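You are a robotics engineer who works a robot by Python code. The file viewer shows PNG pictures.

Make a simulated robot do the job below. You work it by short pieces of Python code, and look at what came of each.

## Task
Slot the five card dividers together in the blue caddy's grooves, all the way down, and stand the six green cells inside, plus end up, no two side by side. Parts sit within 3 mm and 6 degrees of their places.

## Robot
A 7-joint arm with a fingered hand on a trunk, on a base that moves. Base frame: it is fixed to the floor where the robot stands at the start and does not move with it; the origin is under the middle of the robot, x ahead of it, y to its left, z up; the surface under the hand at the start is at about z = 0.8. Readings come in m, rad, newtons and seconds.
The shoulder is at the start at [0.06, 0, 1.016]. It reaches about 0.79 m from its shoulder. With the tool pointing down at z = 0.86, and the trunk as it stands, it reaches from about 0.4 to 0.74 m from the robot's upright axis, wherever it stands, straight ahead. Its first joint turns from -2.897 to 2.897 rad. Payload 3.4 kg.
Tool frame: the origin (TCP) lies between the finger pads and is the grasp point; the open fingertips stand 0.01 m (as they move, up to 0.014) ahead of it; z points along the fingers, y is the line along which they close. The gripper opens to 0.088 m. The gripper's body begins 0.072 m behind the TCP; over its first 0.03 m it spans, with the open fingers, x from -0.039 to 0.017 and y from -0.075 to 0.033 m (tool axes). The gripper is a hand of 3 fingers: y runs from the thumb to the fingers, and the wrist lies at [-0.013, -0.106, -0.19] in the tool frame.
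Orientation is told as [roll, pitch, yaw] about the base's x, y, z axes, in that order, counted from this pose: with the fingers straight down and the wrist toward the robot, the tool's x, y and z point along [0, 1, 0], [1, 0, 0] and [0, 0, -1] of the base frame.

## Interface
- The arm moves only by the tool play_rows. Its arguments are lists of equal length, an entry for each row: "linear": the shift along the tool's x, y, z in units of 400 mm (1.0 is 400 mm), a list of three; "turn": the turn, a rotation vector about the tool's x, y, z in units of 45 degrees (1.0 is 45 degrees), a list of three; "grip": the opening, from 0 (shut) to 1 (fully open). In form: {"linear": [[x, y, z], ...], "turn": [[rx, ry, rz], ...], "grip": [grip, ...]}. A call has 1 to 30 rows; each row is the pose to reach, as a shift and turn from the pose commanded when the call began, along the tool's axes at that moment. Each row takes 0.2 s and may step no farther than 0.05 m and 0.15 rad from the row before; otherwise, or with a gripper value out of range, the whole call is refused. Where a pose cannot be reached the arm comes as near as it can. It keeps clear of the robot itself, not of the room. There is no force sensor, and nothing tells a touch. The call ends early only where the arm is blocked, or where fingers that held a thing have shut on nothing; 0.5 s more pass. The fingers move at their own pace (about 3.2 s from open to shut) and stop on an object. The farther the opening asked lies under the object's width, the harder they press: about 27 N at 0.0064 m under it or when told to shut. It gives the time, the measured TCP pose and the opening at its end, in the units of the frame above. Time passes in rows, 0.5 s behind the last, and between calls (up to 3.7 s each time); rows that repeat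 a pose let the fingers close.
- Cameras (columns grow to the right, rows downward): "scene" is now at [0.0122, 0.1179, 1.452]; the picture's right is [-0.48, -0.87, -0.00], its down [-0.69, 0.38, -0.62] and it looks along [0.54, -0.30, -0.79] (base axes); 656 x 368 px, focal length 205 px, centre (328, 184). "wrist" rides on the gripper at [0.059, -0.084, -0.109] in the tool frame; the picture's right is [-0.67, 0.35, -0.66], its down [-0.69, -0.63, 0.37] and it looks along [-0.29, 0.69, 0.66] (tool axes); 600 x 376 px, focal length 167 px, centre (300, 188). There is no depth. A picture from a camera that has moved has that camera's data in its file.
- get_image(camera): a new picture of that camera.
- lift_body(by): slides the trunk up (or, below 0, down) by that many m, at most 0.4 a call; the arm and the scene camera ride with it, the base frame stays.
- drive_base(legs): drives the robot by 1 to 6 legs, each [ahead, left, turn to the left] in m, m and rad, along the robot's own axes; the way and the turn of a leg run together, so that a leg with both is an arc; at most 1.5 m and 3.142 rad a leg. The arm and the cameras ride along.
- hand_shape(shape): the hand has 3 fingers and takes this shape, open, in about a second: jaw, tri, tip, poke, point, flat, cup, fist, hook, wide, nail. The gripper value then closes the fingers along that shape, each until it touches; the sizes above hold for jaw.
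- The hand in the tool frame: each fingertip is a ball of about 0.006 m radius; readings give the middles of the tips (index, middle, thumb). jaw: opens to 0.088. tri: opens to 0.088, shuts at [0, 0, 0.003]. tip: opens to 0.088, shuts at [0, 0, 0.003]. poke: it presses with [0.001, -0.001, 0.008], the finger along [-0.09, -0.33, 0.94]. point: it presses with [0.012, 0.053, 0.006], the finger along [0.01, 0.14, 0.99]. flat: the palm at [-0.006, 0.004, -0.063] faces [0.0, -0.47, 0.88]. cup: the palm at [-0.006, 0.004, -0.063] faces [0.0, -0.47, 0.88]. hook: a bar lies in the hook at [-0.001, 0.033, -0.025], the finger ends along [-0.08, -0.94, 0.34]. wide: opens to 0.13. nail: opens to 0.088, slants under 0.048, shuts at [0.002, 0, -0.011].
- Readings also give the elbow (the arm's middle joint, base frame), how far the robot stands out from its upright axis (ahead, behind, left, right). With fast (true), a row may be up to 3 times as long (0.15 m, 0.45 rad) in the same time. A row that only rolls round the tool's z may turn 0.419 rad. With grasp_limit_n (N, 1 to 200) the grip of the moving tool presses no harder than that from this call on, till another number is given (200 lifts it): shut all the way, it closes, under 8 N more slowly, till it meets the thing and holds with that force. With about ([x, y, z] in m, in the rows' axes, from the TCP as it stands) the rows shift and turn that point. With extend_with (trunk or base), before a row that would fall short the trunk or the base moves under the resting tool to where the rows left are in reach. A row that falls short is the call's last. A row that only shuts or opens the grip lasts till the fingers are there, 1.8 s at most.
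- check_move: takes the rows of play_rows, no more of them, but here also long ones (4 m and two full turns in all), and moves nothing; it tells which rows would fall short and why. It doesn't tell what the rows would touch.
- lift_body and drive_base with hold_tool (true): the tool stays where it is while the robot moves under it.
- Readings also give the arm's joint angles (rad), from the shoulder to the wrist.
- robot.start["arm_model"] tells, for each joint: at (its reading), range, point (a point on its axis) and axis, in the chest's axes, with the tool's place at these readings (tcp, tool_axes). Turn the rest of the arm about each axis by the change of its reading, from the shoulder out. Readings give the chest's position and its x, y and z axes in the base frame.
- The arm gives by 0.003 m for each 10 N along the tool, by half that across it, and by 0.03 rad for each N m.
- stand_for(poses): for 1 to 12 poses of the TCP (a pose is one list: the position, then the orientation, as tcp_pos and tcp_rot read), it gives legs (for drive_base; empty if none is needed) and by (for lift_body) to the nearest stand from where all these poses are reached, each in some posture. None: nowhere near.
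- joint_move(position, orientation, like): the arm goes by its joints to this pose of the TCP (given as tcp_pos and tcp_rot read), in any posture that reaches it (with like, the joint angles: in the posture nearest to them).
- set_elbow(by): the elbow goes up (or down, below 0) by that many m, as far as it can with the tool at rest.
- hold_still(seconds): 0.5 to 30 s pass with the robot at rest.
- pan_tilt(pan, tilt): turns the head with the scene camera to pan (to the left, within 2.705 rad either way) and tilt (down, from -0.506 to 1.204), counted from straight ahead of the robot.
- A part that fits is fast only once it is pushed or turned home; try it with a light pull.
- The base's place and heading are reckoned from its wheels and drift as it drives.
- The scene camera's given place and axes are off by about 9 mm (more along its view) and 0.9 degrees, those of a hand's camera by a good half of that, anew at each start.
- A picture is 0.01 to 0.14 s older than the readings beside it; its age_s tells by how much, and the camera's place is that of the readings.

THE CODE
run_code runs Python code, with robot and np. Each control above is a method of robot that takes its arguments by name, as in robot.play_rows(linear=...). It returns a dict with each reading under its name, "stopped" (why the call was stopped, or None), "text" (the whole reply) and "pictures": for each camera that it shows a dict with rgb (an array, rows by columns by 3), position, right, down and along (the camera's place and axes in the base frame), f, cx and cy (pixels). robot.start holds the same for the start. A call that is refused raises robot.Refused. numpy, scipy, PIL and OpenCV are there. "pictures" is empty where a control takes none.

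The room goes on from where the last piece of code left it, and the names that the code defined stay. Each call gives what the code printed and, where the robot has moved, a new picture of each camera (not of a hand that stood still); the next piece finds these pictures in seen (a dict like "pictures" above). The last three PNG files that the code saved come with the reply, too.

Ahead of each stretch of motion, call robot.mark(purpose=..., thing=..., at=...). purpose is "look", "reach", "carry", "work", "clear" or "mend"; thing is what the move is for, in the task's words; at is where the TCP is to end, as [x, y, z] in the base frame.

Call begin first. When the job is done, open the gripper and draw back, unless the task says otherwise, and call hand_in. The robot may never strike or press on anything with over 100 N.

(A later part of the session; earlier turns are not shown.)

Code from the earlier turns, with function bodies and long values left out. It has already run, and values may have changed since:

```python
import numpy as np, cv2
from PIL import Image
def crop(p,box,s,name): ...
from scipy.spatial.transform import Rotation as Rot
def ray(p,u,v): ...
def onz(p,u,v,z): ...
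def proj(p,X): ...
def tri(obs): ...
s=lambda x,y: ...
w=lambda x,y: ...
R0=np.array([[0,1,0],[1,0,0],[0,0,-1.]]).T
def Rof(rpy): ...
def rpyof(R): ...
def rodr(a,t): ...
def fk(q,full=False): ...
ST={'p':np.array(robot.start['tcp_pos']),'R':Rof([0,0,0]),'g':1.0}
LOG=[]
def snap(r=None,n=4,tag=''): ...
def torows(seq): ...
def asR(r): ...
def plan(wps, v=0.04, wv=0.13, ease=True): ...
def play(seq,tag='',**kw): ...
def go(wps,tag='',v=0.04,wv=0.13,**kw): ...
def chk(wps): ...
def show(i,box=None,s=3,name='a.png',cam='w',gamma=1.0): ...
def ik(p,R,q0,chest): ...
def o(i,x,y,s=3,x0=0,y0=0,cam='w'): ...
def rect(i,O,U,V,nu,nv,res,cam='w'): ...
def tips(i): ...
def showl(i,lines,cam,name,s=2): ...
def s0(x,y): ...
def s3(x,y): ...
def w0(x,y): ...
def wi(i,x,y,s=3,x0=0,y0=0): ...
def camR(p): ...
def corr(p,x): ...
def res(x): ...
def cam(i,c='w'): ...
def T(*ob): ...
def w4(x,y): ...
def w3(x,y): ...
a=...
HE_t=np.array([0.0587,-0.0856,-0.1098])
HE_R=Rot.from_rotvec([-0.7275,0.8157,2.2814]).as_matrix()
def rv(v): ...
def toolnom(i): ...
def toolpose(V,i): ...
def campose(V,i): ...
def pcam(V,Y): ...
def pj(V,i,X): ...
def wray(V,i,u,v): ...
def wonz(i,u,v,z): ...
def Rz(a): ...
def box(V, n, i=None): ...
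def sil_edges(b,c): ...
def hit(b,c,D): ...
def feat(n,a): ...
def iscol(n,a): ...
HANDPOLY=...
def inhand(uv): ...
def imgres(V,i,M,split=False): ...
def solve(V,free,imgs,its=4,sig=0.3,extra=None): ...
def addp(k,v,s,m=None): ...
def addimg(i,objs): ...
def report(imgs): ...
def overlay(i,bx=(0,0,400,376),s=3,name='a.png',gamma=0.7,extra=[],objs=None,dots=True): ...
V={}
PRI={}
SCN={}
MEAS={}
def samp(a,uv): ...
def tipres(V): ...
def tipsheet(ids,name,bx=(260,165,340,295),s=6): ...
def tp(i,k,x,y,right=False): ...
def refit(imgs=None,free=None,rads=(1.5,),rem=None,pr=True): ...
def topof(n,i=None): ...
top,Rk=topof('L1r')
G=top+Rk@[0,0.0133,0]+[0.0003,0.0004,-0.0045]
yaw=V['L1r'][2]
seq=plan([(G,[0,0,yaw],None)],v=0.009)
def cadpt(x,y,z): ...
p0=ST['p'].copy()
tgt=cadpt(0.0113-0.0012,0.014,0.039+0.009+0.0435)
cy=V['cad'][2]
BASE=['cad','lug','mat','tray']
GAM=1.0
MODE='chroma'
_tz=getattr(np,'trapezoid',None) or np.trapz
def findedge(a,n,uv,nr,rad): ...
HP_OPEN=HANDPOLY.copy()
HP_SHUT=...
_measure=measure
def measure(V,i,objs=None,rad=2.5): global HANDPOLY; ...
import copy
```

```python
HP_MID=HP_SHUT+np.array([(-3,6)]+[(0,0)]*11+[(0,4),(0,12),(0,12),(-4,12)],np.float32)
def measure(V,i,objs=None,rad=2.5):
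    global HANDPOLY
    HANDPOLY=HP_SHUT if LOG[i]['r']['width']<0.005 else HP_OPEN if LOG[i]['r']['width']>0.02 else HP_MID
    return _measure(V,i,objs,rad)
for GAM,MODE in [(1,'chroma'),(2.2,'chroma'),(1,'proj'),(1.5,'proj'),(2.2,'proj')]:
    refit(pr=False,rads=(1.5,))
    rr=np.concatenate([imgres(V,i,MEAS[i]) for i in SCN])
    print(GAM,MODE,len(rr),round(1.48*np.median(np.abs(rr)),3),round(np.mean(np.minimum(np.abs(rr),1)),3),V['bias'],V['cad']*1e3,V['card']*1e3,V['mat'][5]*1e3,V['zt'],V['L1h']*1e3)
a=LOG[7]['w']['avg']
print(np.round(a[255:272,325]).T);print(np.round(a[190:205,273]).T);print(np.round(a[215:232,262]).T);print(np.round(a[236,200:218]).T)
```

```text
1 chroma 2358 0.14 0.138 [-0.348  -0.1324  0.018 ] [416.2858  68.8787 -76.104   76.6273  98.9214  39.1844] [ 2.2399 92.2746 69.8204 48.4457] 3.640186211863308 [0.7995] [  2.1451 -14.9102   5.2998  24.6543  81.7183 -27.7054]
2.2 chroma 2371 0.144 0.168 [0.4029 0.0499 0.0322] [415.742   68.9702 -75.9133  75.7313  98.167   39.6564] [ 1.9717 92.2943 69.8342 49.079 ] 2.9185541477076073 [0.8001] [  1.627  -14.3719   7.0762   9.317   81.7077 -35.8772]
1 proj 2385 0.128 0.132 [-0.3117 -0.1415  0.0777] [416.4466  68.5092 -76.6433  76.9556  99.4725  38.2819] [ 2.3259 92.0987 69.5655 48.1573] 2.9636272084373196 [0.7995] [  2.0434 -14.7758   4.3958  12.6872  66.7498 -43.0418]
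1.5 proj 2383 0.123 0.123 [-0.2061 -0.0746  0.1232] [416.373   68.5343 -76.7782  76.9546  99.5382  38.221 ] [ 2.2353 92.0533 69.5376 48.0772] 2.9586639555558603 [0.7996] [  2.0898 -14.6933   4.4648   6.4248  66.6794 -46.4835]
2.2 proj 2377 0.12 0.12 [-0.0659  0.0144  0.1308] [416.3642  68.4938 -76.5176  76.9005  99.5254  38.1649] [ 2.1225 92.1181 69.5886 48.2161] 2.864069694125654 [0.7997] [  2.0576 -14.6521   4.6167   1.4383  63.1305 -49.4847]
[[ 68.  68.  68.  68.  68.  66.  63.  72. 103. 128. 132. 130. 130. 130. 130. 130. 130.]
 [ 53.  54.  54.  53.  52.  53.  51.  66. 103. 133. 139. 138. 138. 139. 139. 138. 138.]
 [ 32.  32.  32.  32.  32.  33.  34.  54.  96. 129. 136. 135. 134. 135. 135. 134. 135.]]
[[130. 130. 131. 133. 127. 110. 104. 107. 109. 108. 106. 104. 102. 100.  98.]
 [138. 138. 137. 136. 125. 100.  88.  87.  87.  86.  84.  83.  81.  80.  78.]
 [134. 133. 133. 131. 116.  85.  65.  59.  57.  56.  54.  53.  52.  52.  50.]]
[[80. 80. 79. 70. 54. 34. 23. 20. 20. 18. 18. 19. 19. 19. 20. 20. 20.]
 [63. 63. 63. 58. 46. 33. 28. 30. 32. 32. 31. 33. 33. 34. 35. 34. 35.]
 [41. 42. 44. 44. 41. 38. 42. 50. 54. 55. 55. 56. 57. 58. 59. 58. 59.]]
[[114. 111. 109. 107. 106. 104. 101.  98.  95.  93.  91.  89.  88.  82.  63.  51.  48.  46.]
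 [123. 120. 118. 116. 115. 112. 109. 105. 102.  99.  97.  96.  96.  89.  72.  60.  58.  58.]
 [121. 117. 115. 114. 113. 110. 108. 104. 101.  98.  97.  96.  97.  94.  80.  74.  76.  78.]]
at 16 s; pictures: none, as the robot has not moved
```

```python
PRI['bias']=(np.zeros(3),0.08)
PRI['L1h']=(np.array([0.0012,-0.0143,0.0045,0,0,0]),[.001,.001,.001,.02,.1,.1])
sd=refit(rads=(1.5,1.5));report([7])
overlay(7,(235,180,360,275),12,'a.png')
def rectw(i,O,U,W,nu,nv,res):
    a=LOG[i]['w']['avg'];uu,vv=np.meshgrid((np.arange(nu)+.5)*res,(np.arange(nv)+.5)*res)
    X=np.array(O)+uu[...,None]*np.array(U)+vv[...,None]*np.array(W)
    uv=pj(V,i,X.reshape(-1,3)).reshape(nv,nu,2).astype(np.float32)-0.5
    return cv2.remap(a,uv[...,0],uv[...,1],cv2.INTER_CUBIC)
def sv(a,name,g=0.6): Image.fromarray((255*(np.clip(a,0,255)/255)**g).astype(np.uint8)).save(name)
def cadtop(i,z,res=1e-4):
    Rc=Rz(V['cad'][2]);return rectw(i,cadpt(0.045,0.055,z),-Rc[:,1],-Rc[:,0],int(round(.11/res)),int(round(.09/res)),res)
sv(cadtop(1,V['cad'][5])*1.3,'b.png');sv(cadtop(1,0.004)*1.3,'c.png')
```

```text
he [ -2.79  -0.16   1.54   6.43 -11.15 -10.02] [0.26 0.37 0.77 1.5  1.13 1.03]
K [ -0.05  -0.02 151.84 310.28] [  0.48   0.16 242.82 326.12]
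zt [799.71] [0.63]
bias [-40.07   5.74  47.26] [48.17 53.49 67.37]
cad [416.32  68.52 -76.59  76.86  99.48  38.15] [0.48 0.42 1.34 0.15 0.16 0.12]
lug [ 23.73 143.58   2.99] [0.17 0.22 0.24]
mat [441.46 267.05 -75.58 170.19 120.06   2.86] [0.51 0.46 1.38 0.33 0.19 0.21]
tray [ 401.88 -120.79  -75.99   84.09  124.18    2.8 ] [0.57 0.49 1.44 0.22 0.26 0.26]
card [ 2.16 92.26 69.78 48.32] [0.09 0.2  0.19 0.18]
S1r [377.47 271.82 -74.81   1.5 ] [0.5  0.47 1.56 2.19]
L1r [409.45 269.51 -75.67   1.43] [0.5  0.46 1.67 2.08]
S2r [441.37 267.11 -79.03   4.65] [0.51 0.46 2.05 2.71]
L2r [473.33 264.73 -76.02   0.63] [0.53 0.46 1.91 3.3 ]
S3r [505.84 262.08 -77.48 -27.08] [0.55 0.46 2.32 4.27]
L1h [  2.02 -14.59   4.71   0.58  64.47 -49.53] [0.47 0.37 0.59 5.35 4.47 4.62]
d7 [ 0.57 -0.31 -0.07  0.76  0.7  -0.04] [0.2  0.2  0.2  0.68 0.93 0.59]
7 {'cad': (43, -0.07, 0.14), 'lug': (19, -0.08, 0.14), 'mat': (107, -0.03, 0.1), 'tray': (51, 0.04, 0.12), 'S1r': (15, 0.01, 0.09), 'S2r': (9, 0.4, 0.85), 'L2r': (40, 0.15, 0.3), 'S3r': (43, 0.06, 0.19), 'L1h': (54, 0.01, 0.1)}
at 16 s; pictures: a.png, b.png, c.png
```

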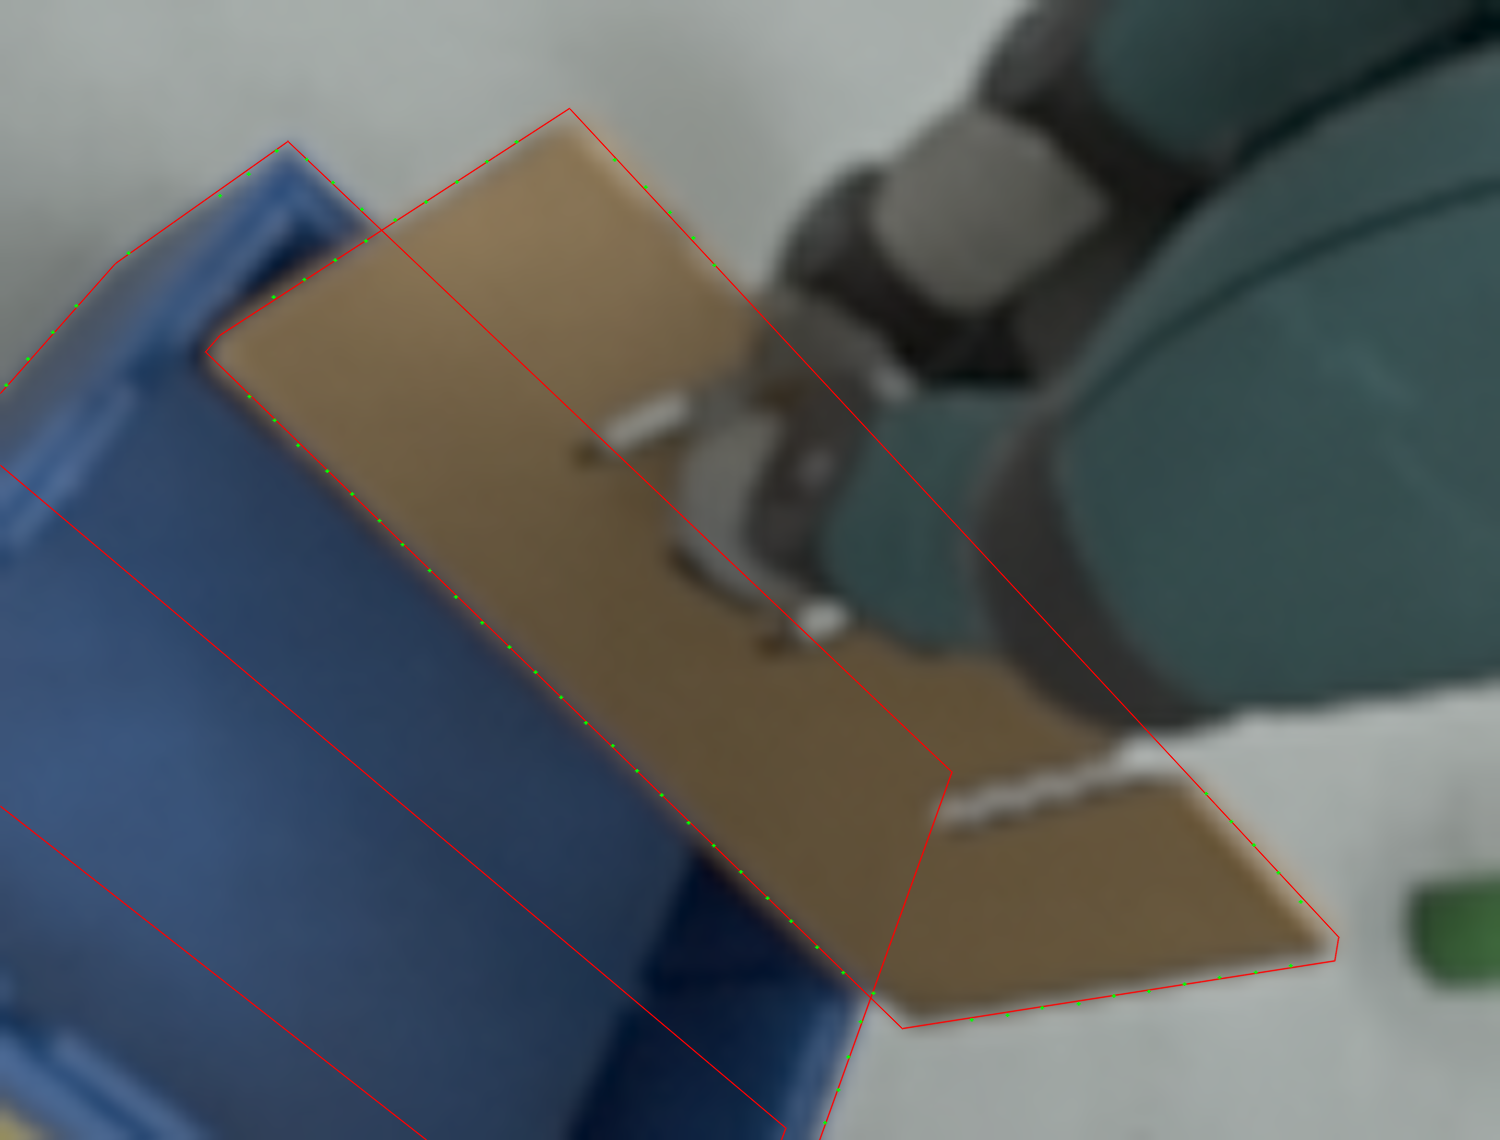

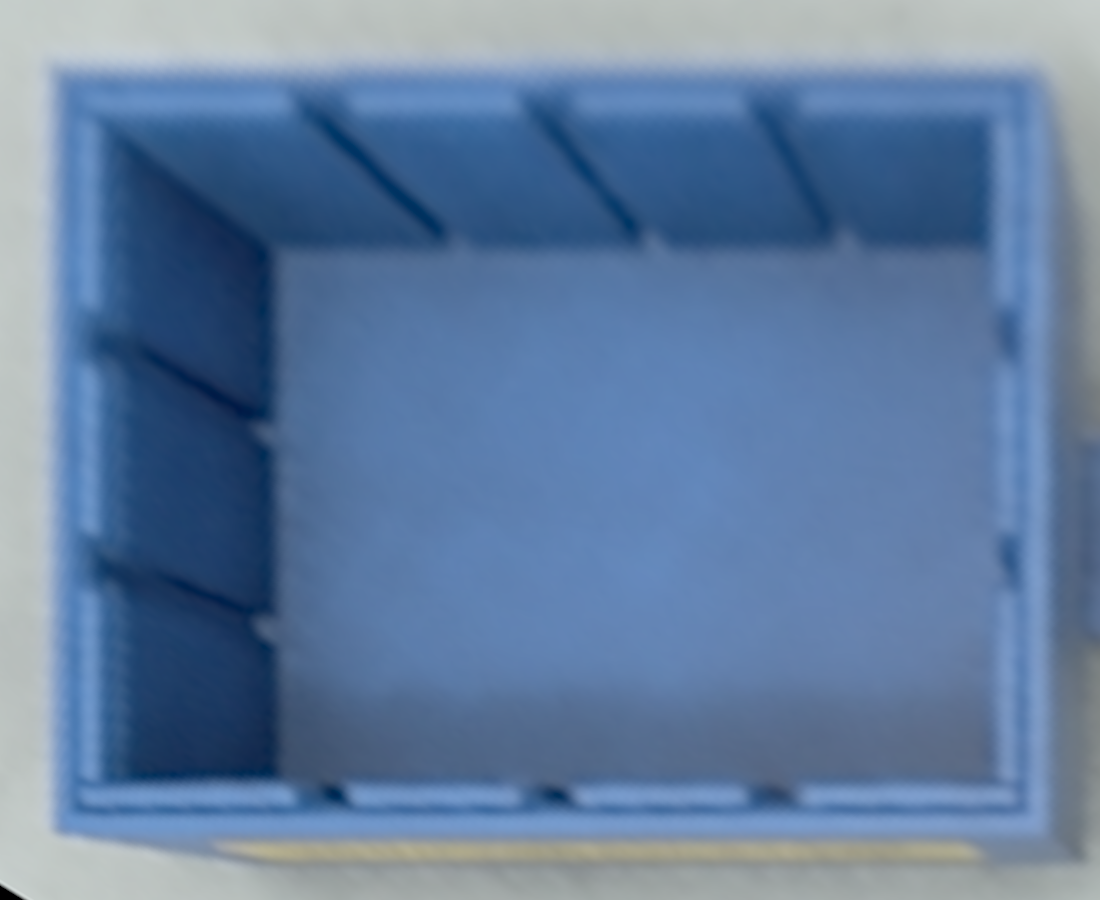

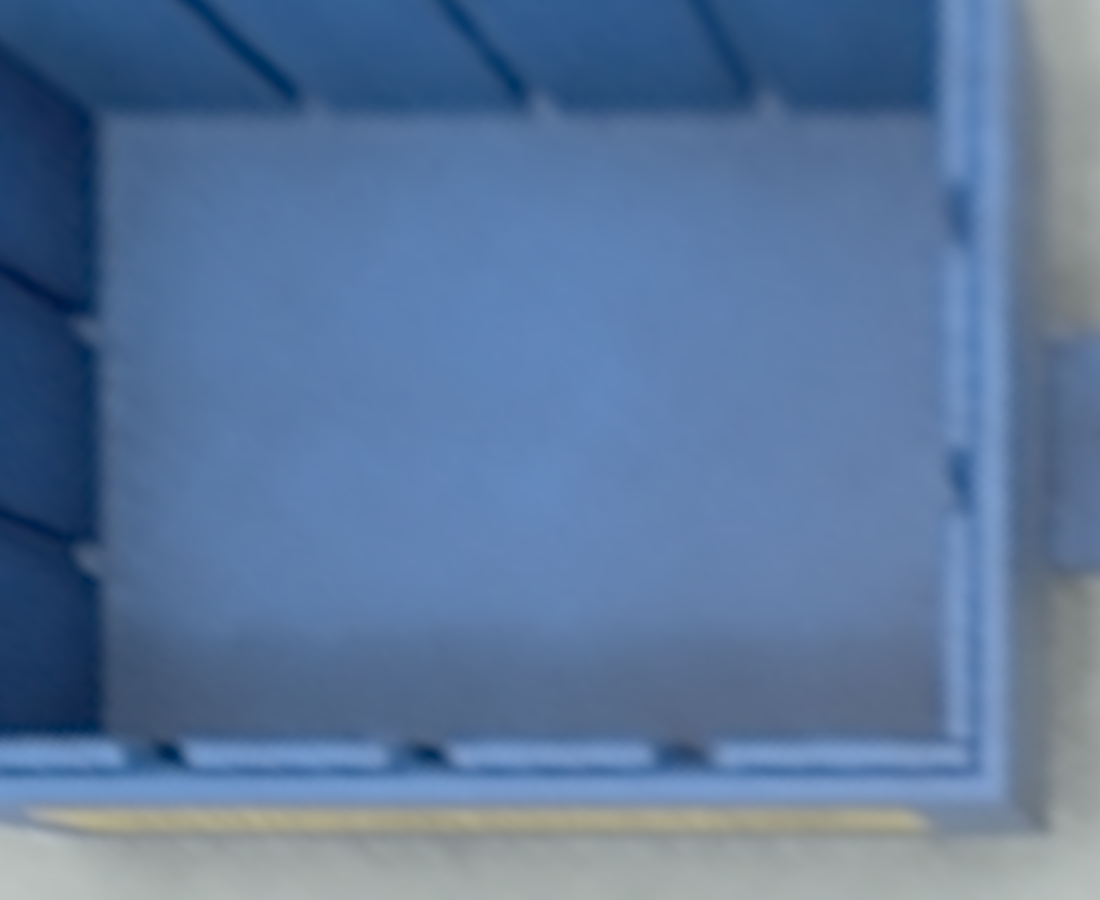

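```python
PITCH=0.0227
def toolfor(n,x,y,zbot,sgn=1):
    v=V[n];Rk=Rz(V['cad'][2]+(sgn*np.pi/2 if n[0]=='S' else 0));top=cadpt(x,y,zbot+V['card'][3])
    Rt=Rk@rv(v[3:]).T;return top-Rt@v[:3],Rt@R0
def trackerr(i):
    p,R=toolpose(V,i);return p-LOG[i]['cp'],Rot.from_matrix(R@LOG[i]['cR'].T).as_rotvec()
def incad(n,i):
    C,R,h=box(V,n,i);Rc=Rz(V['cad'][2]);o_=cadpt(0,0,0)
    print(n,'bottom ends',[np.round(Rc.T@(C+R@(h*[0,s_,-1])-o_)*1e3,2).tolist() for s_ in(1,-1)],'top ends',[np.round(Rc.T@(C+R@(h*[0,s_,1])-o_)*1e3,2).tolist() for s_ in(1,-1)])
for i in range(1,8): print(i,np.round(np.r_[trackerr(i)]*1e3,2))
incad('L1h',7)
p,R=toolfor('L1h',PITCH/2,0,0.0402);e=trackerr(7)
r=go([(p-e[0],R,None)],'L1 at rim',wv=0.04)
def track(n,objs,tight=[.0005,.0003,.0003,.01,.03,.03],rads=(3,2,1.5),view=(200,175,370,320)):
    i=len(LOG)-1;m=n[:3]+str(i);addp(m,V[n],tight);addimg(i,objs+[m])
    refit(imgs=[i],free=['d%d'%i,m],rads=rads);report([i]);incad(m,i);print('track',np.round(np.r_[trackerr(i)]*1e3,2))
    overlay(i,view,8,'a.png');return m
m=track('L1h',BASE+['S1r','L2r','S3r'])
```

```text
1 [-2.09 -1.5  -0.65  1.09 -0.08 -0.36]
2 [ 0.31  0.67 -0.26  0.96  1.28 -0.92]
3 [ 0.07  0.54 -0.08  1.21 -1.03 -1.06]
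4 [-0.72  0.98  0.74  3.84 -6.62 -3.12]
5 [-0.81 -0.32 -0.53 -3.42 -1.25 -2.73]
6 [-0.97  0.8  -1.01 -2.85 -1.73  1.86]
7 [ 0.4  -0.8  -0.25 -1.52 -0.63  2.78]
L1h bottom ends [[11.85, 44.93, 47.25], [7.66, -47.23, 47.48]] top ends [[14.92, 44.91, 95.48], [10.74, -47.26, 95.7]]
#8 L1 at rim rows 3 t 16.7 pos [0.4252, 0.0838, 0.8829] rot [-0.005, -0.059, -0.03] w 0.0001 | err mm [-0.7  0.7 -0.7] mrad [-2.7  5.5 -3.2] stopped None
   q [-0.204, -0.337, 0.066, 1.983, -0.241, 0.831, 0.403] tips [[0.0046, 0.0048, 0.0032], [-0.0093, 0.0049, 0.0026], [0.0001, -0.0036, 0.002]] chest [-0.0011, 0.0, 0.799] [0.0018, 0.0008, -0.002]
d8 [ 0.09 -0.35  0.66  1.01 -0.63 -0.95] [0.06 0.04 0.05 0.3  0.65 0.25]
L1h8 [  1.96 -14.63   4.72   1.38  64.78 -52.39] [0.2  0.12 0.22 3.9  3.04 3.02]
8 {'cad': (54, -0.05, 0.09), 'lug': (20, -0.11, 0.18), 'mat': (110, -0.02, 0.12), 'tray': (43, 0.0, 0.15), 'S1r': (19, -0.05, 0.13), 'L2r': (35, 0.08, 0.24), 'S3r': (40, 0.08, 0.21), 'L1h8': (55, 0.0, 0.11)}
L1h8 bottom ends [[10.71, 46.55, 40.12], [10.04, -45.71, 40.1]] top ends [[10.97, 46.54, 88.44], [10.3, -45.72, 88.42]]
track [-0.17 -0.3  -0.34 -0.26  5.11 -4.43]
at 17 s; pictures: scene, wrist, a.png
```

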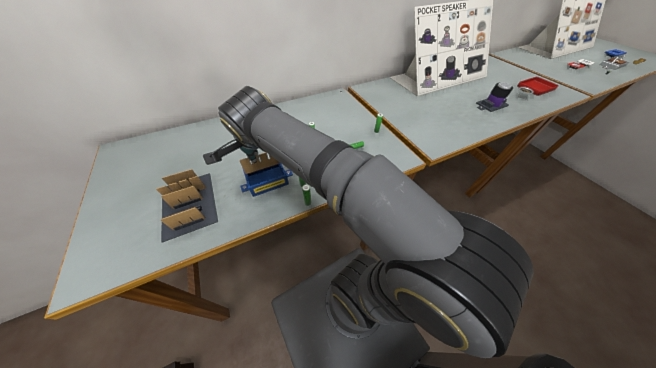

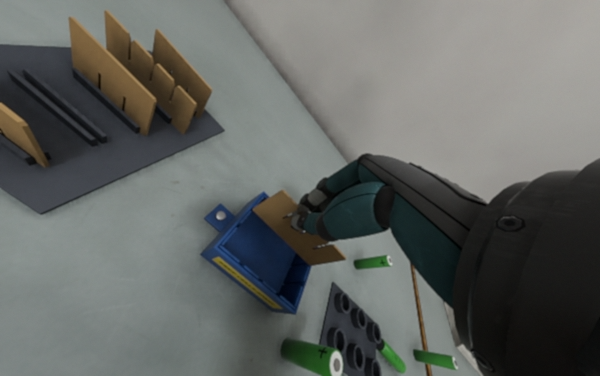

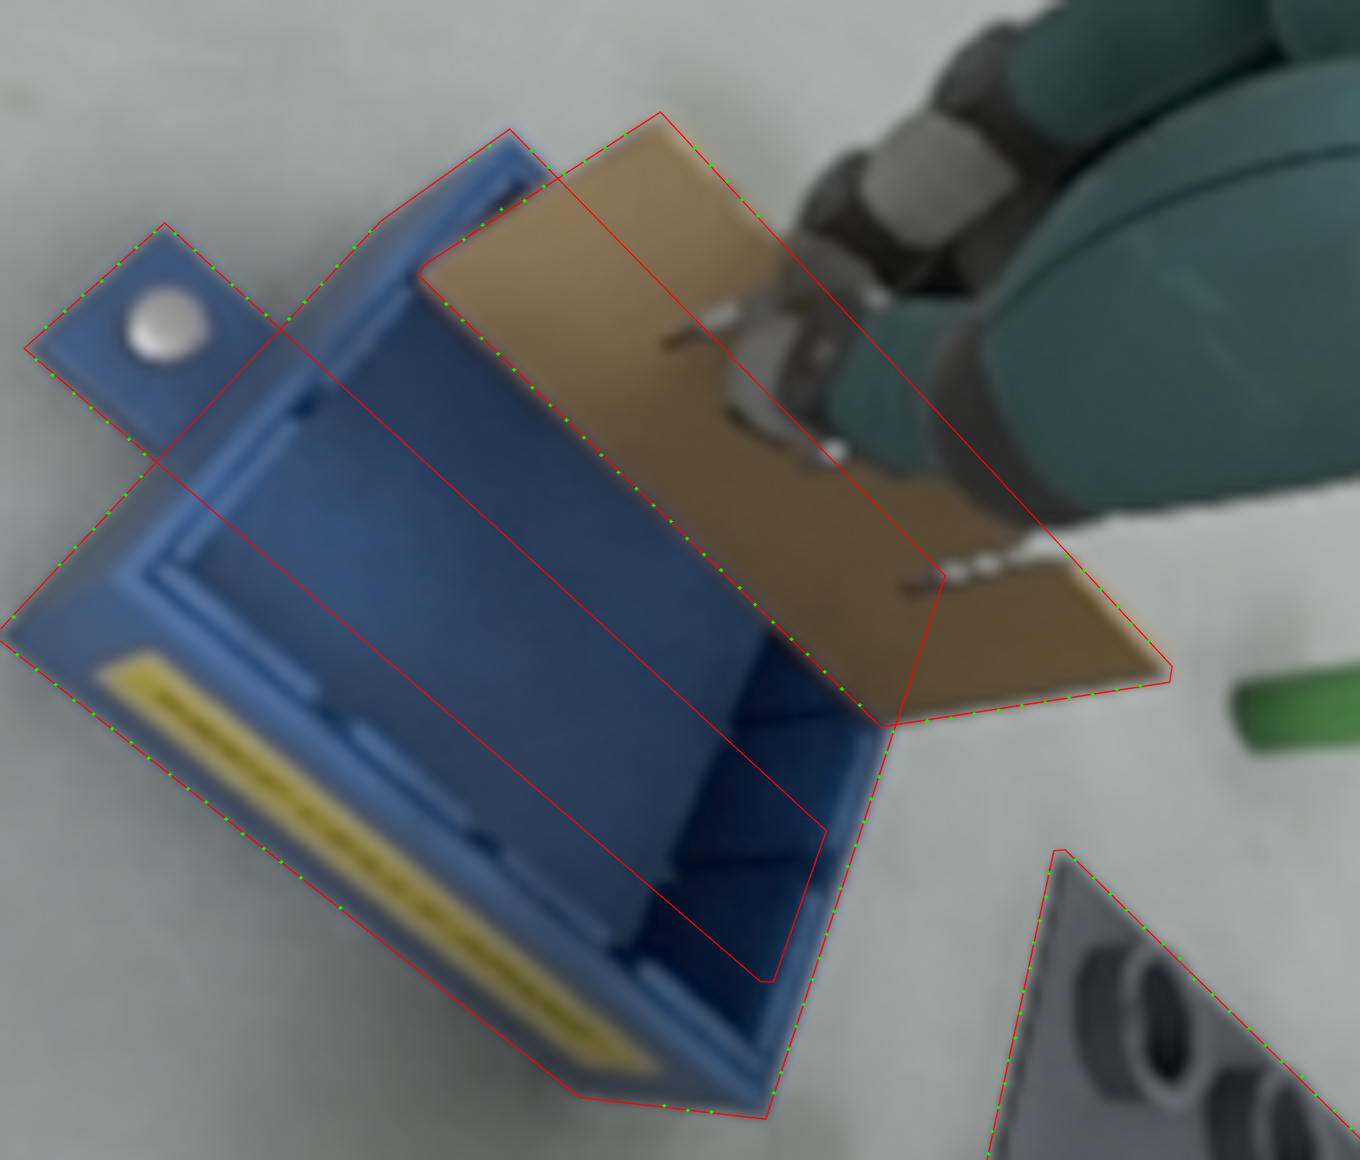

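```python
def cmdfor(m,x,y,zb,i,sgn=1,k=1.0):
    p,R=toolfor(m,x,y,zb,sgn);e=trackerr(i);return p-k*e[0],rv(-k*e[1])@R
seq=[(*cmdfor(m,PITCH/2,0,z,8),0.0) for z in (0.0395,0.038,0.0355,0.0325,0.0295,0.026)]
r=play(seq,'L1 entering')
m=track(m,BASE+['S1r','L2r','S3r'],tight=[.0007,.0005,.001,.03,.03,.03])
```

```text
#9 L1 entering rows 6 t 18.3 pos [0.4255, 0.0837, 0.87] rot [-0.001, -0.073, -0.021] w 0.0001 | err mm [-1.   1.1  0.5] mrad [ 1.6 -3.2 -1.2] stopped None
   q [-0.202, -0.346, 0.066, 2.039, -0.246, 0.77, 0.41] tips [[0.0046, 0.0048, 0.0032], [-0.0093, 0.0049, 0.0026], [0.0001, -0.0036, 0.002]] chest [-0.0011, 0.0, 0.7989] [0.0018, 0.0008, -0.002]
d9 [ 0.31 -0.36 -0.5  -0.13  0.62 -1.21] [0.05 0.04 0.04 0.28 0.65 0.24]
L1h9 [  1.99 -14.8    4.65   4.93  77.06 -53.02] [ 0.41  0.17  0.48  9.21 15.16  8.47]
9 {'cad': (59, -0.08, 0.15), 'lug': (20, -0.07, 0.12), 'mat': (110, -0.02, 0.09), 'tray': (44, -0.03, 0.15), 'S1r': (18, -0.04, 0.08), 'L2r': (31, 0.14, 0.23), 'S3r': (42, 0.08, 0.22), 'L1h9': (28, 0.01, 0.08)}
L1h9 bottom ends [[10.77, 46.87, 26.58], [10.92, -45.39, 25.94]] top ends [[11.01, 46.53, 74.9], [11.15, -45.73, 74.26]]
track [-0.44  0.31  0.02  2.89 -2.62 -2.34]
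at 18 s; pictures: scene, wrist, a.png
```

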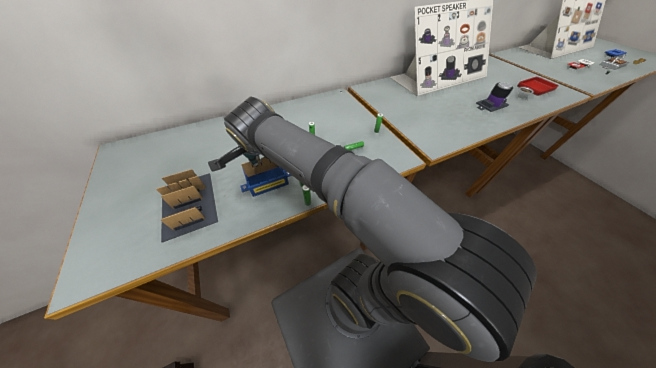

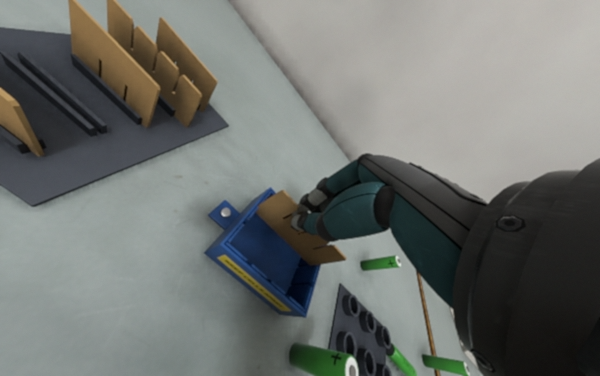

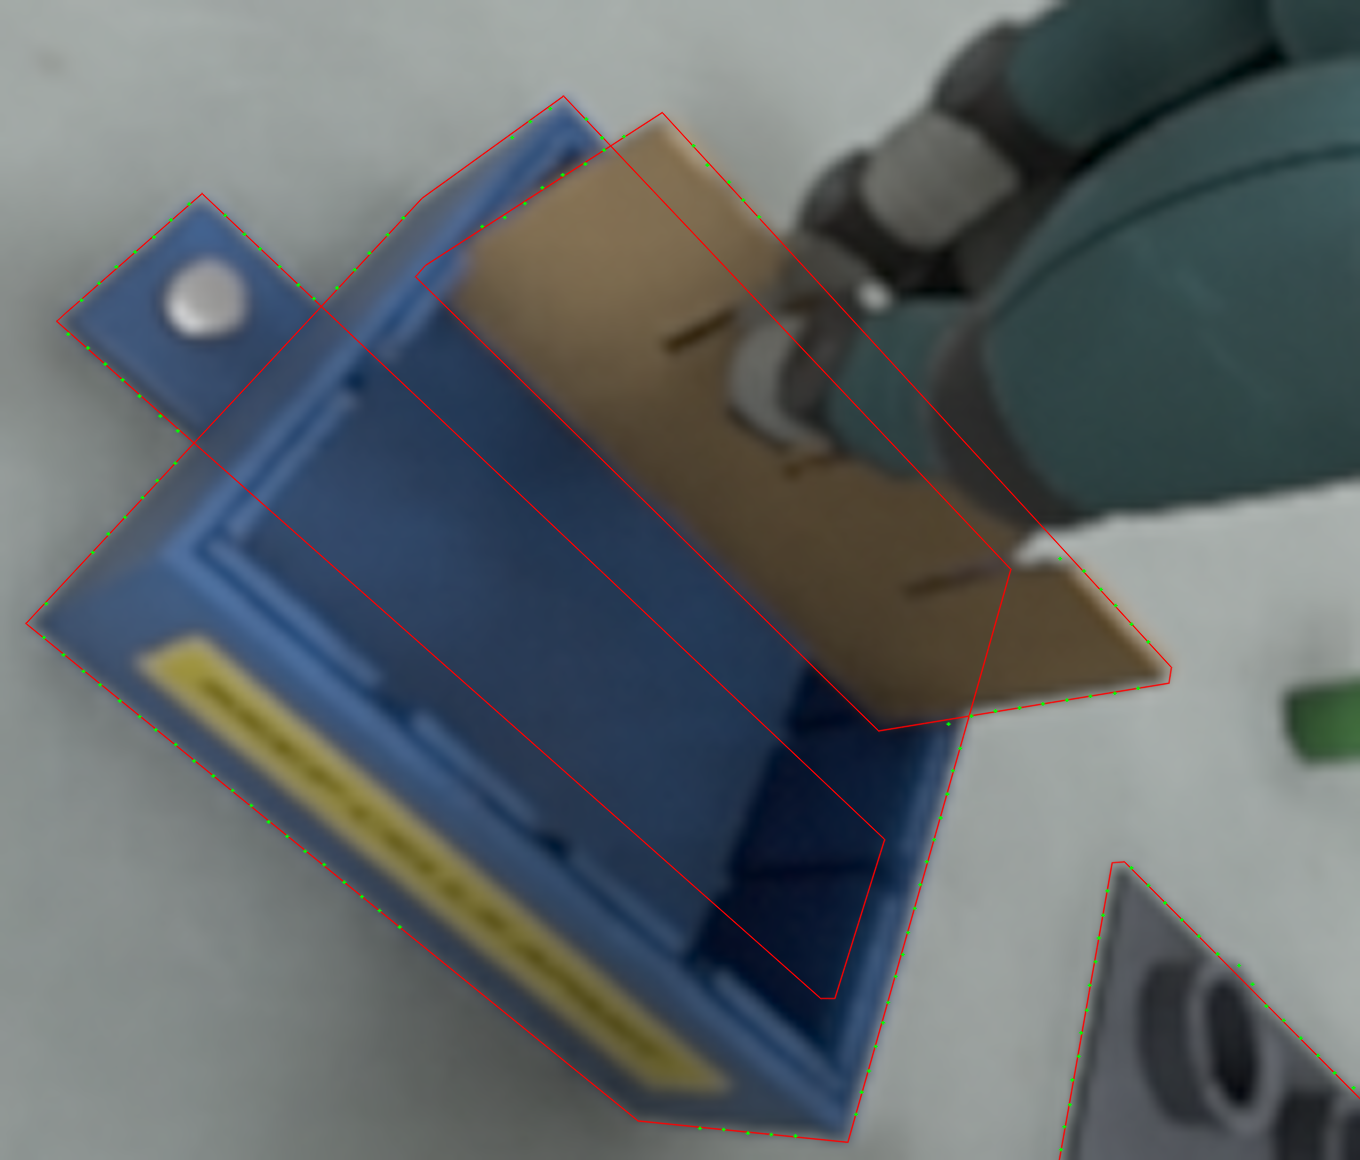

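```python
robot.mark(purpose='work',thing='first long card divider',at=(ST['p']+[0,0,-0.0245]).tolist())
p0=ST['p'].copy()
seq=[(p0+[0.0002,-0.0003,-d],ST['R'],0.0) for d in (0.004,0.009,0.014,0.019,0.0225,0.0248)]
r=play(seq,'L1 home')
m=track(m,BASE+['S1r','L2r','S3r'],tight=[.0007,.0005,.001,.03,.03,.03])
Rc=Rz(V['cad'][2])
sv(np.vstack([rectw(i,cadpt(-0.0386,0.05,0.034),-Rc[:,1],[0,0,-1],1000,250,1e-4) for i in (5,6,9,10)])*1.3,'b.png',0.9)
```

```text
#10 L1 home rows 6 t 19.8 pos [0.4268, 0.0824, 0.846] rot [-0.003, -0.073, -0.02] w 0.0001 | err mm [0.1 0.1 1.3] mrad [-0.4 -3.2 -0.3] stopped None
   q [-0.192, -0.339, 0.077, 2.108, -0.262, 0.693, 0.436] tips [[0.0046, 0.0048, 0.0032], [-0.0093, 0.0049, 0.0026], [0.0001, -0.0036, 0.002]] chest [-0.0012, 0.0, 0.7991] [0.0018, 0.0008, -0.002]
d10 [-0.55 -0.05  0.28  2.12 -0.4  -1.17] [0.04 0.04 0.04 0.38 0.68 0.32]
L1h10 [  2.2  -14.99   5.4    1.27  85.45 -54.63] [ 0.48  0.23  0.54 10.27 28.13  9.34]
10 {'cad': (65, -0.1, 0.18), 'lug': (19, 0.08, 0.16), 'mat': (88, -0.02, 0.08), 'tray': (45, -0.05, 0.12), 'S1r': (18, -0.01, 0.14), 'L2r': (10, 0.18, 0.27), 'S3r': (37, 0.01, 0.1), 'L1h10': (16, 0.04, 0.2)}
L1h10 bottom ends [[11.38, 46.63, 3.93], [11.45, -45.63, 3.54]] top ends [[11.94, 46.43, 52.25], [12.01, -45.84, 51.86]]
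track [ 0.1   0.63  1.53  3.84 -4.27 -1.44]
at 20 s; pictures: scene, wrist, a.png, b.png
```

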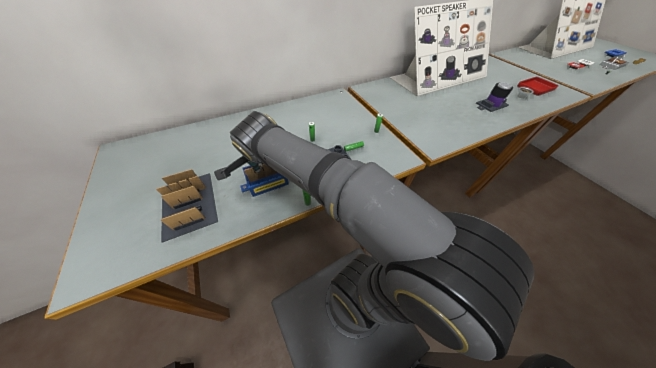

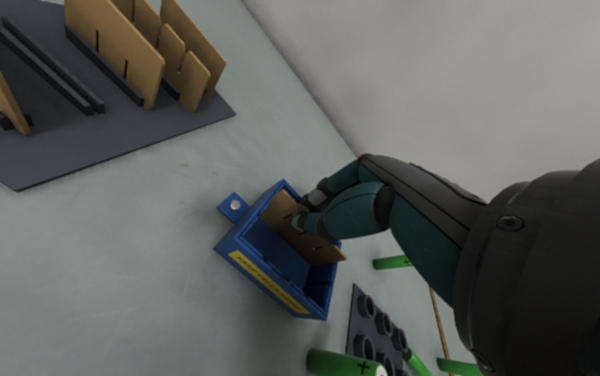

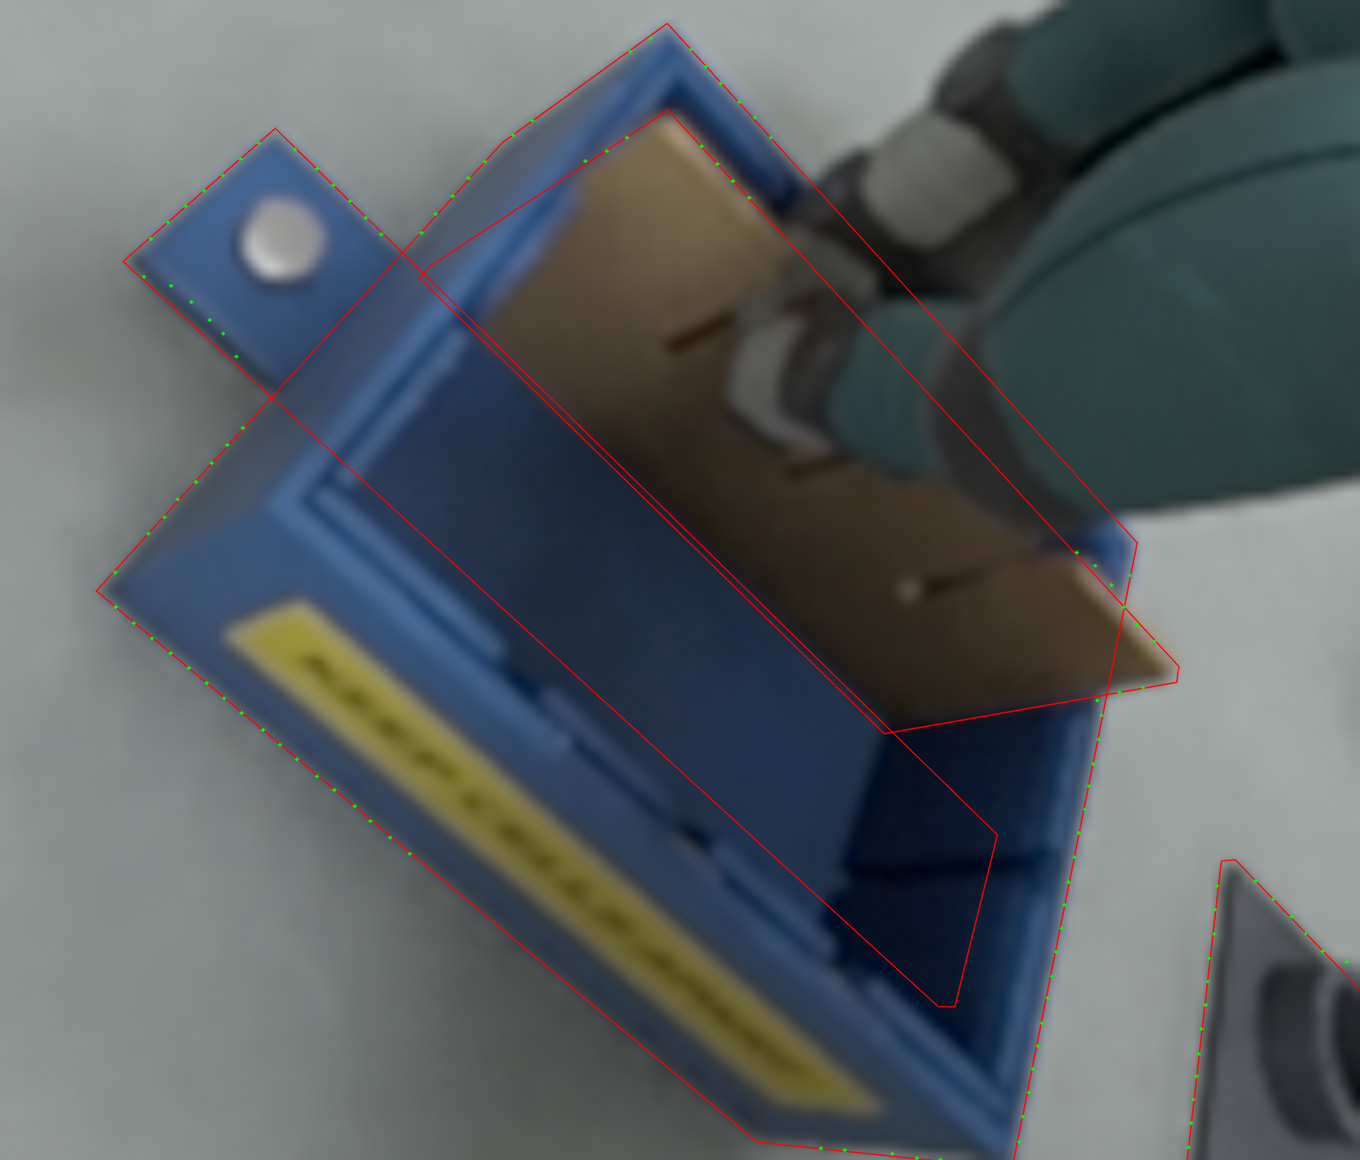

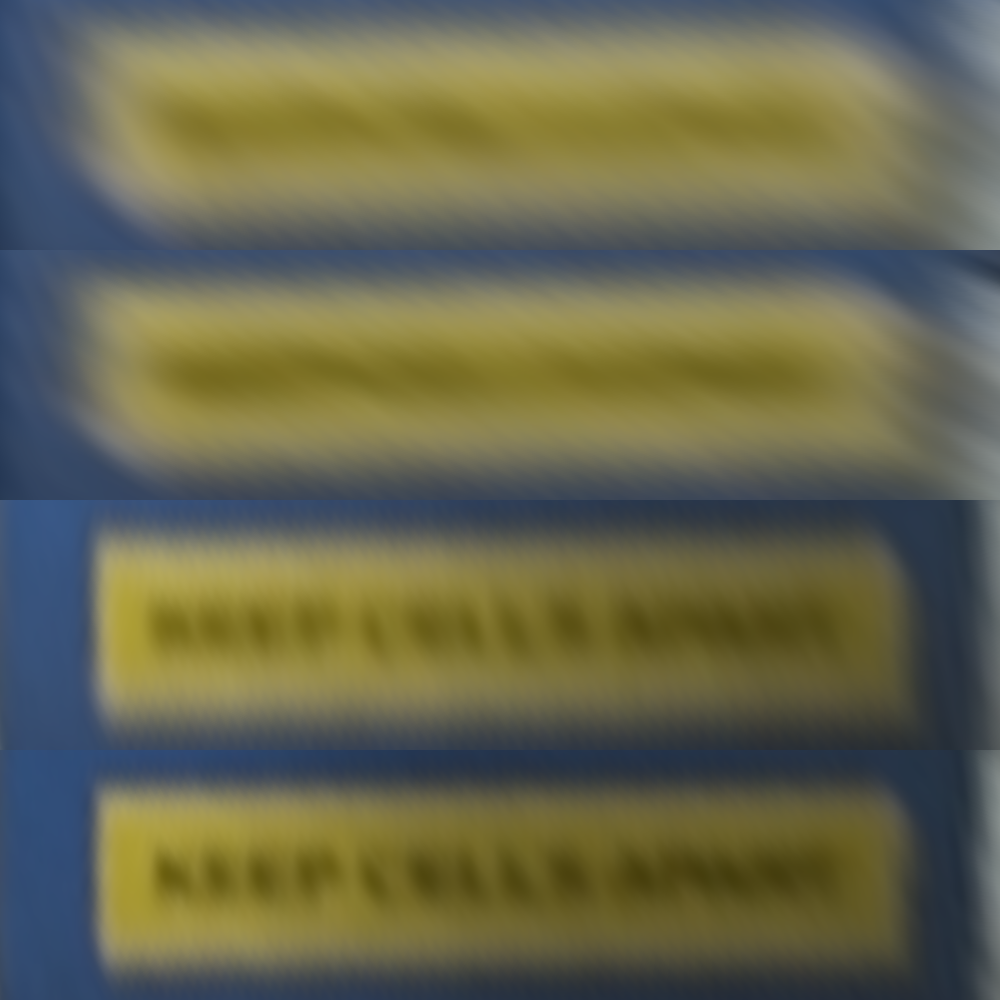

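```python
def intool(u,v,x):
    h=V['he'];c=HE_t+HE_R@h[:3];R=HE_R@rv(h[3:]);d=R@[(u-300-V['K'][2])/166.7,(v-188-V['K'][3])/166.7,1];return np.round((c+d*(x-c[0])/d[0])*1e3,1)
for n,u,v,xs in [('DIP',304.2,199.2,(.010,.012,.014)),('PIP',321.7,183.3,(.013,.0155,.018)),('IP',302.5,219.2,(.006,.008,.01)),('DIPopen',316,176,(.010,.012,.014)),('PIPopen',329.5,170.5,(.013,.0155,.018)),('IPopen',285.5,258.5,(.006,.008,.01))]:
    print(n,[intool(u,v,x) for x in xs])
addp('S2r2',V['S2r'],[.001,.001,.01,.05])
for i in (7,8,9,10): SCN[i]=[o_ for o_ in SCN[i] if o_!='S2r']+['S2r2']
SCN[6]=[o_ for o_ in SCN[6] if o_!='S2r']+['S2r2']
refit(imgs=[6,7,8,9,10],free=['S2r2'],rads=(3,2,1.5))
sd=refit()
overlay(5,(250,160,330,240),8,'a.png');overlay(6,(250,160,330,240),8,'b.png')
```

```text
DIP [array([10. , 13.6, -6.4]), array([ 12. ,   9.6, -10.4]), array([ 14. ,   5.7, -14.4])]
PIP [array([ 13. ,  20.3, -27.7]), array([ 15.5,  14.7, -31.9]), array([ 18. ,   9.1, -36.1])]
IP [array([  6. ,  -8.7, -12. ]), array([  8. , -11.5, -15.5]), array([ 10. , -14.3, -19. ])]
DIPopen [array([10. , 50.4, -5.8]), array([12. , 45. , -9.9]), array([ 14. ,  39.6, -13.9])]
PIPopen [array([ 13. ,  37.3, -30.8]), array([ 15.5,  30.8, -34.8]), array([ 18. ,  24.3, -38.9])]
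IPopen [array([  6. , -42.7, -13.7]), array([  8. , -44.3, -17.2]), array([ 10. , -45.9, -20.6])]
S2r2 [441.18 267.36 -78.67  68.19] [0.1  0.06 0.96 1.82]
he [ -2.85  -0.17   1.61   6.54 -10.74  -9.82] [0.22 0.28 0.46 1.38 1.06 0.95]
K [ -0.01  -0.08 172.14 259.78] [  0.48   0.16 220.26 282.87]
zt [799.56] [0.4]
bias [-32.3  -10.51  69.26] [45.48 50.44 59.22]
cad [416.37  68.55 -76.21  76.83  99.48  38.21] [0.33 0.26 1.26 0.14 0.15 0.11]
lug [ 23.71 143.57   3.08] [0.15 0.2  0.18]
mat [441.53 267.05 -75.54 170.16 120.06   2.9 ] [0.37 0.32 1.32 0.3  0.18 0.18]
tray [ 401.99 -120.81  -75.79   84.15  124.21    2.87] [0.43 0.35 1.38 0.21 0.25 0.21]
card [ 2.24 92.07 69.59 48.14] [0.08 0.18 0.17 0.14]
S1r [377.59 271.86 -74.9    0.19] [0.37 0.34 1.49 1.51]
L1r [409.51 269.56 -76.66   0.95] [0.37 0.33 1.61 2.  ]
S2r [441.25 267.11 -78.05   6.57] [0.38 0.32 1.97 2.72]
L2r [473.41 264.76 -77.03  -1.87] [0.39 0.32 1.75 2.8 ]
S3r [505.66 262.08 -79.33 -21.11] [0.41 0.33 1.97 3.7 ]
L1h [  1.99 -14.53   4.68   1.    64.14 -49.95] [0.39 0.24 0.46 5.2  4.23 4.45]
L1h8 [  1.91 -14.57   4.68   1.46  64.16 -52.53] [0.27 0.19 0.25 4.35 3.97 3.81]
L1h9 [  1.96 -14.75   4.62   5.72  77.11 -53.52] [ 0.44  0.23  0.52  9.78 15.37  9.19]
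L1h10 [  2.19 -14.94   5.32   1.25  85.48 -55.04] [ 0.49  0.26  0.57 10.87 28.22 10.12]
d10 [-0.53  0.04  0.21  1.5  -0.47 -1.05] [0.17 0.16 0.17 0.59 0.8  0.54]
S2r2 [441.35 267.43 -77.31  67.95] [0.38 0.33 2.01 2.27]
at 20 s; pictures: a.png, b.png
```

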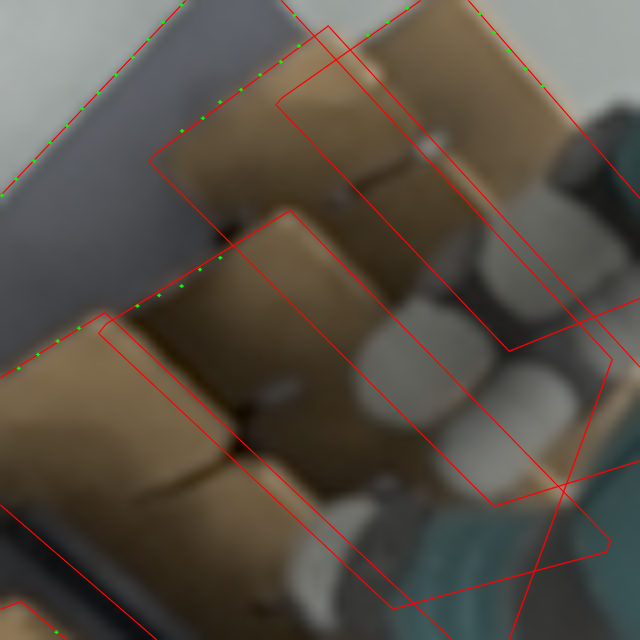

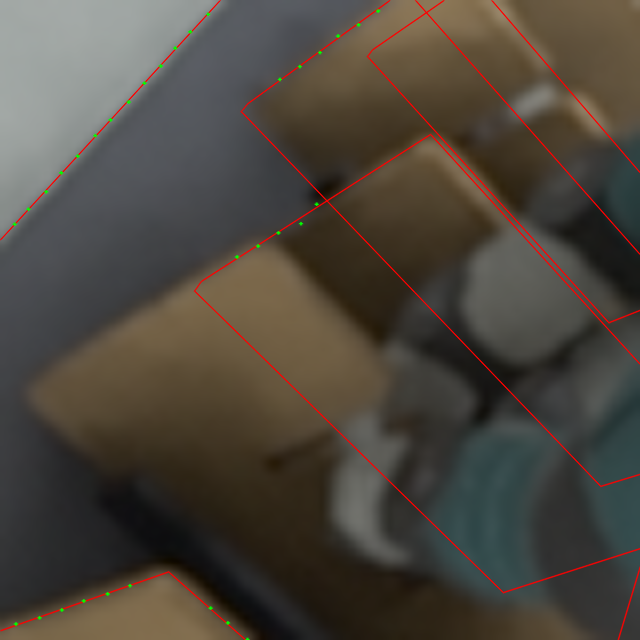

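```python
def grasppose(n,v):
    top,Rk=topof(n);Rt=Rk@rv(v[3:]).T;return top-Rt@v[:3],Rt@R0
vL=np.array([0.0019,-0.0137,0.004,0,0.064,-0.051])
G,RG=grasppose('L2r',vL);p0=ST['p'].copy()
robot.mark(purpose='clear',thing='first long card divider',at=(p0+[0,0,0.025]).tolist())
R_=ST['R'];r=play([(p0,R_,0.11),(p0+[0,0,0.006],R_,0.11),(p0+[0,0,0.016],R_,0.11),(p0+[0,0.004,0.028],R_,0.11)],'L1 released')
robot.mark(purpose='reach',thing='second long card divider',at=G.tolist())
r=go([(G+[-0.008,-0.04,0.034],RG,None),(G+[0,0,0.018],RG,None,0.022)],'above L2')
addp('L1c',[PITCH/2,0,0.0513,0,0,0],[.0005,.0005,.003,.02,.02,.01])
for i in (11,12):
    addimg(i,BASE+['S1r','S2r2','L2r','S3r','L1c']);refit(imgs=[i],free=['d%d'%i],rads=(3,2));print(np.round(np.r_[trackerr(i)]*1e3,2))
refit(imgs=[11,12],free=['L1c','d11','d12']);report([11,12]);overlay(11,(200,175,370,320),8,'a.png');overlay(12,(200,150,400,376),5,'b.png')
```

```text
#11 L1 released rows 4 t 22.0 pos [0.4259, 0.0874, 0.8716] rot [-0.001, -0.071, -0.019] w 0.0121 | err mm [-0.8  1.1 -1.1] mrad [ 1.7 -1.2  0.8] stopped None
   q [-0.199, -0.339, 0.079, 2.023, -0.246, 0.778, 0.417] tips [[0.0052, 0.0108, 0.0035], [-0.0107, 0.0115, 0.0031], [0.0, -0.0119, 0.0018]] chest [-0.0011, 0.0, 0.799] [0.0018, 0.0008, -0.002]
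#12 above L2 rows 7 t 23.9 pos [0.4718, 0.2793, 0.8644] rot [-0.007, -0.068, -0.022] w 0.0121 | err mm [-0.2  0.8 -0.1] mrad [-5.3 -2.   3.6] stopped None
   q [-0.367, 0.216, 0.442, 1.484, -0.696, 1.026, 1.033] tips [[0.0052, 0.0108, 0.0035], [-0.0107, 0.0115, 0.0031], [0.0, -0.0119, 0.0018]] chest [-0.001, 0.0002, 0.799] [0.0018, 0.0008, -0.002]
d11 [ 0.39 -0.52 -0.07  0.09 -0.73 -0.98] [0.05 0.04 0.04 0.27 0.58 0.22]
[ 0.19  0.53 -0.48  3.17 -2.61 -1.41]
d12 [ 0.29 -0.22 -0.09  2.52  1.42  0.34] [0.03 0.04 0.1  0.64 0.55 0.28]
[ 0.56 -0.35 -0.3  -0.99 -1.36  3.74]
L1c [11.04  0.41 52.38 13.87 10.43  0.1 ] [ 0.24  0.2   0.37  7.04 18.48  3.79]
d12 [ 0.29 -0.2  -0.09  2.22  1.49  0.37] [0.03 0.04 0.1  0.65 0.55 0.29]
11 {'cad': (67, -0.04, 0.11), 'lug': (20, -0.05, 0.09), 'mat': (112, -0.03, 0.09), 'tray': (43, -0.03, 0.11), 'S1r': (20, -0.03, 0.18), 'S2r2': (38, 0.02, 0.09), 'L2r': (33, 0.08, 0.18), 'S3r': (40, -0.01, 0.13), 'L1c': (12, 0.0, 0.41)}
12 {'cad': (35, -0.01, 0.11), 'lug': (8, 0.14, 0.3), 'mat': (130, -0.01, 0.09), 'S1r': (27, 0.01, 0.06), 'S2r2': (23, 0.16, 0.62), 'L2r': (18, 0.06, 0.18), 'S3r': (9, -0.17, 0.25), 'L1c': (7, -0.09, 0.22)}
at 24 s; pictures: scene, wrist, a.png, b.png
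```

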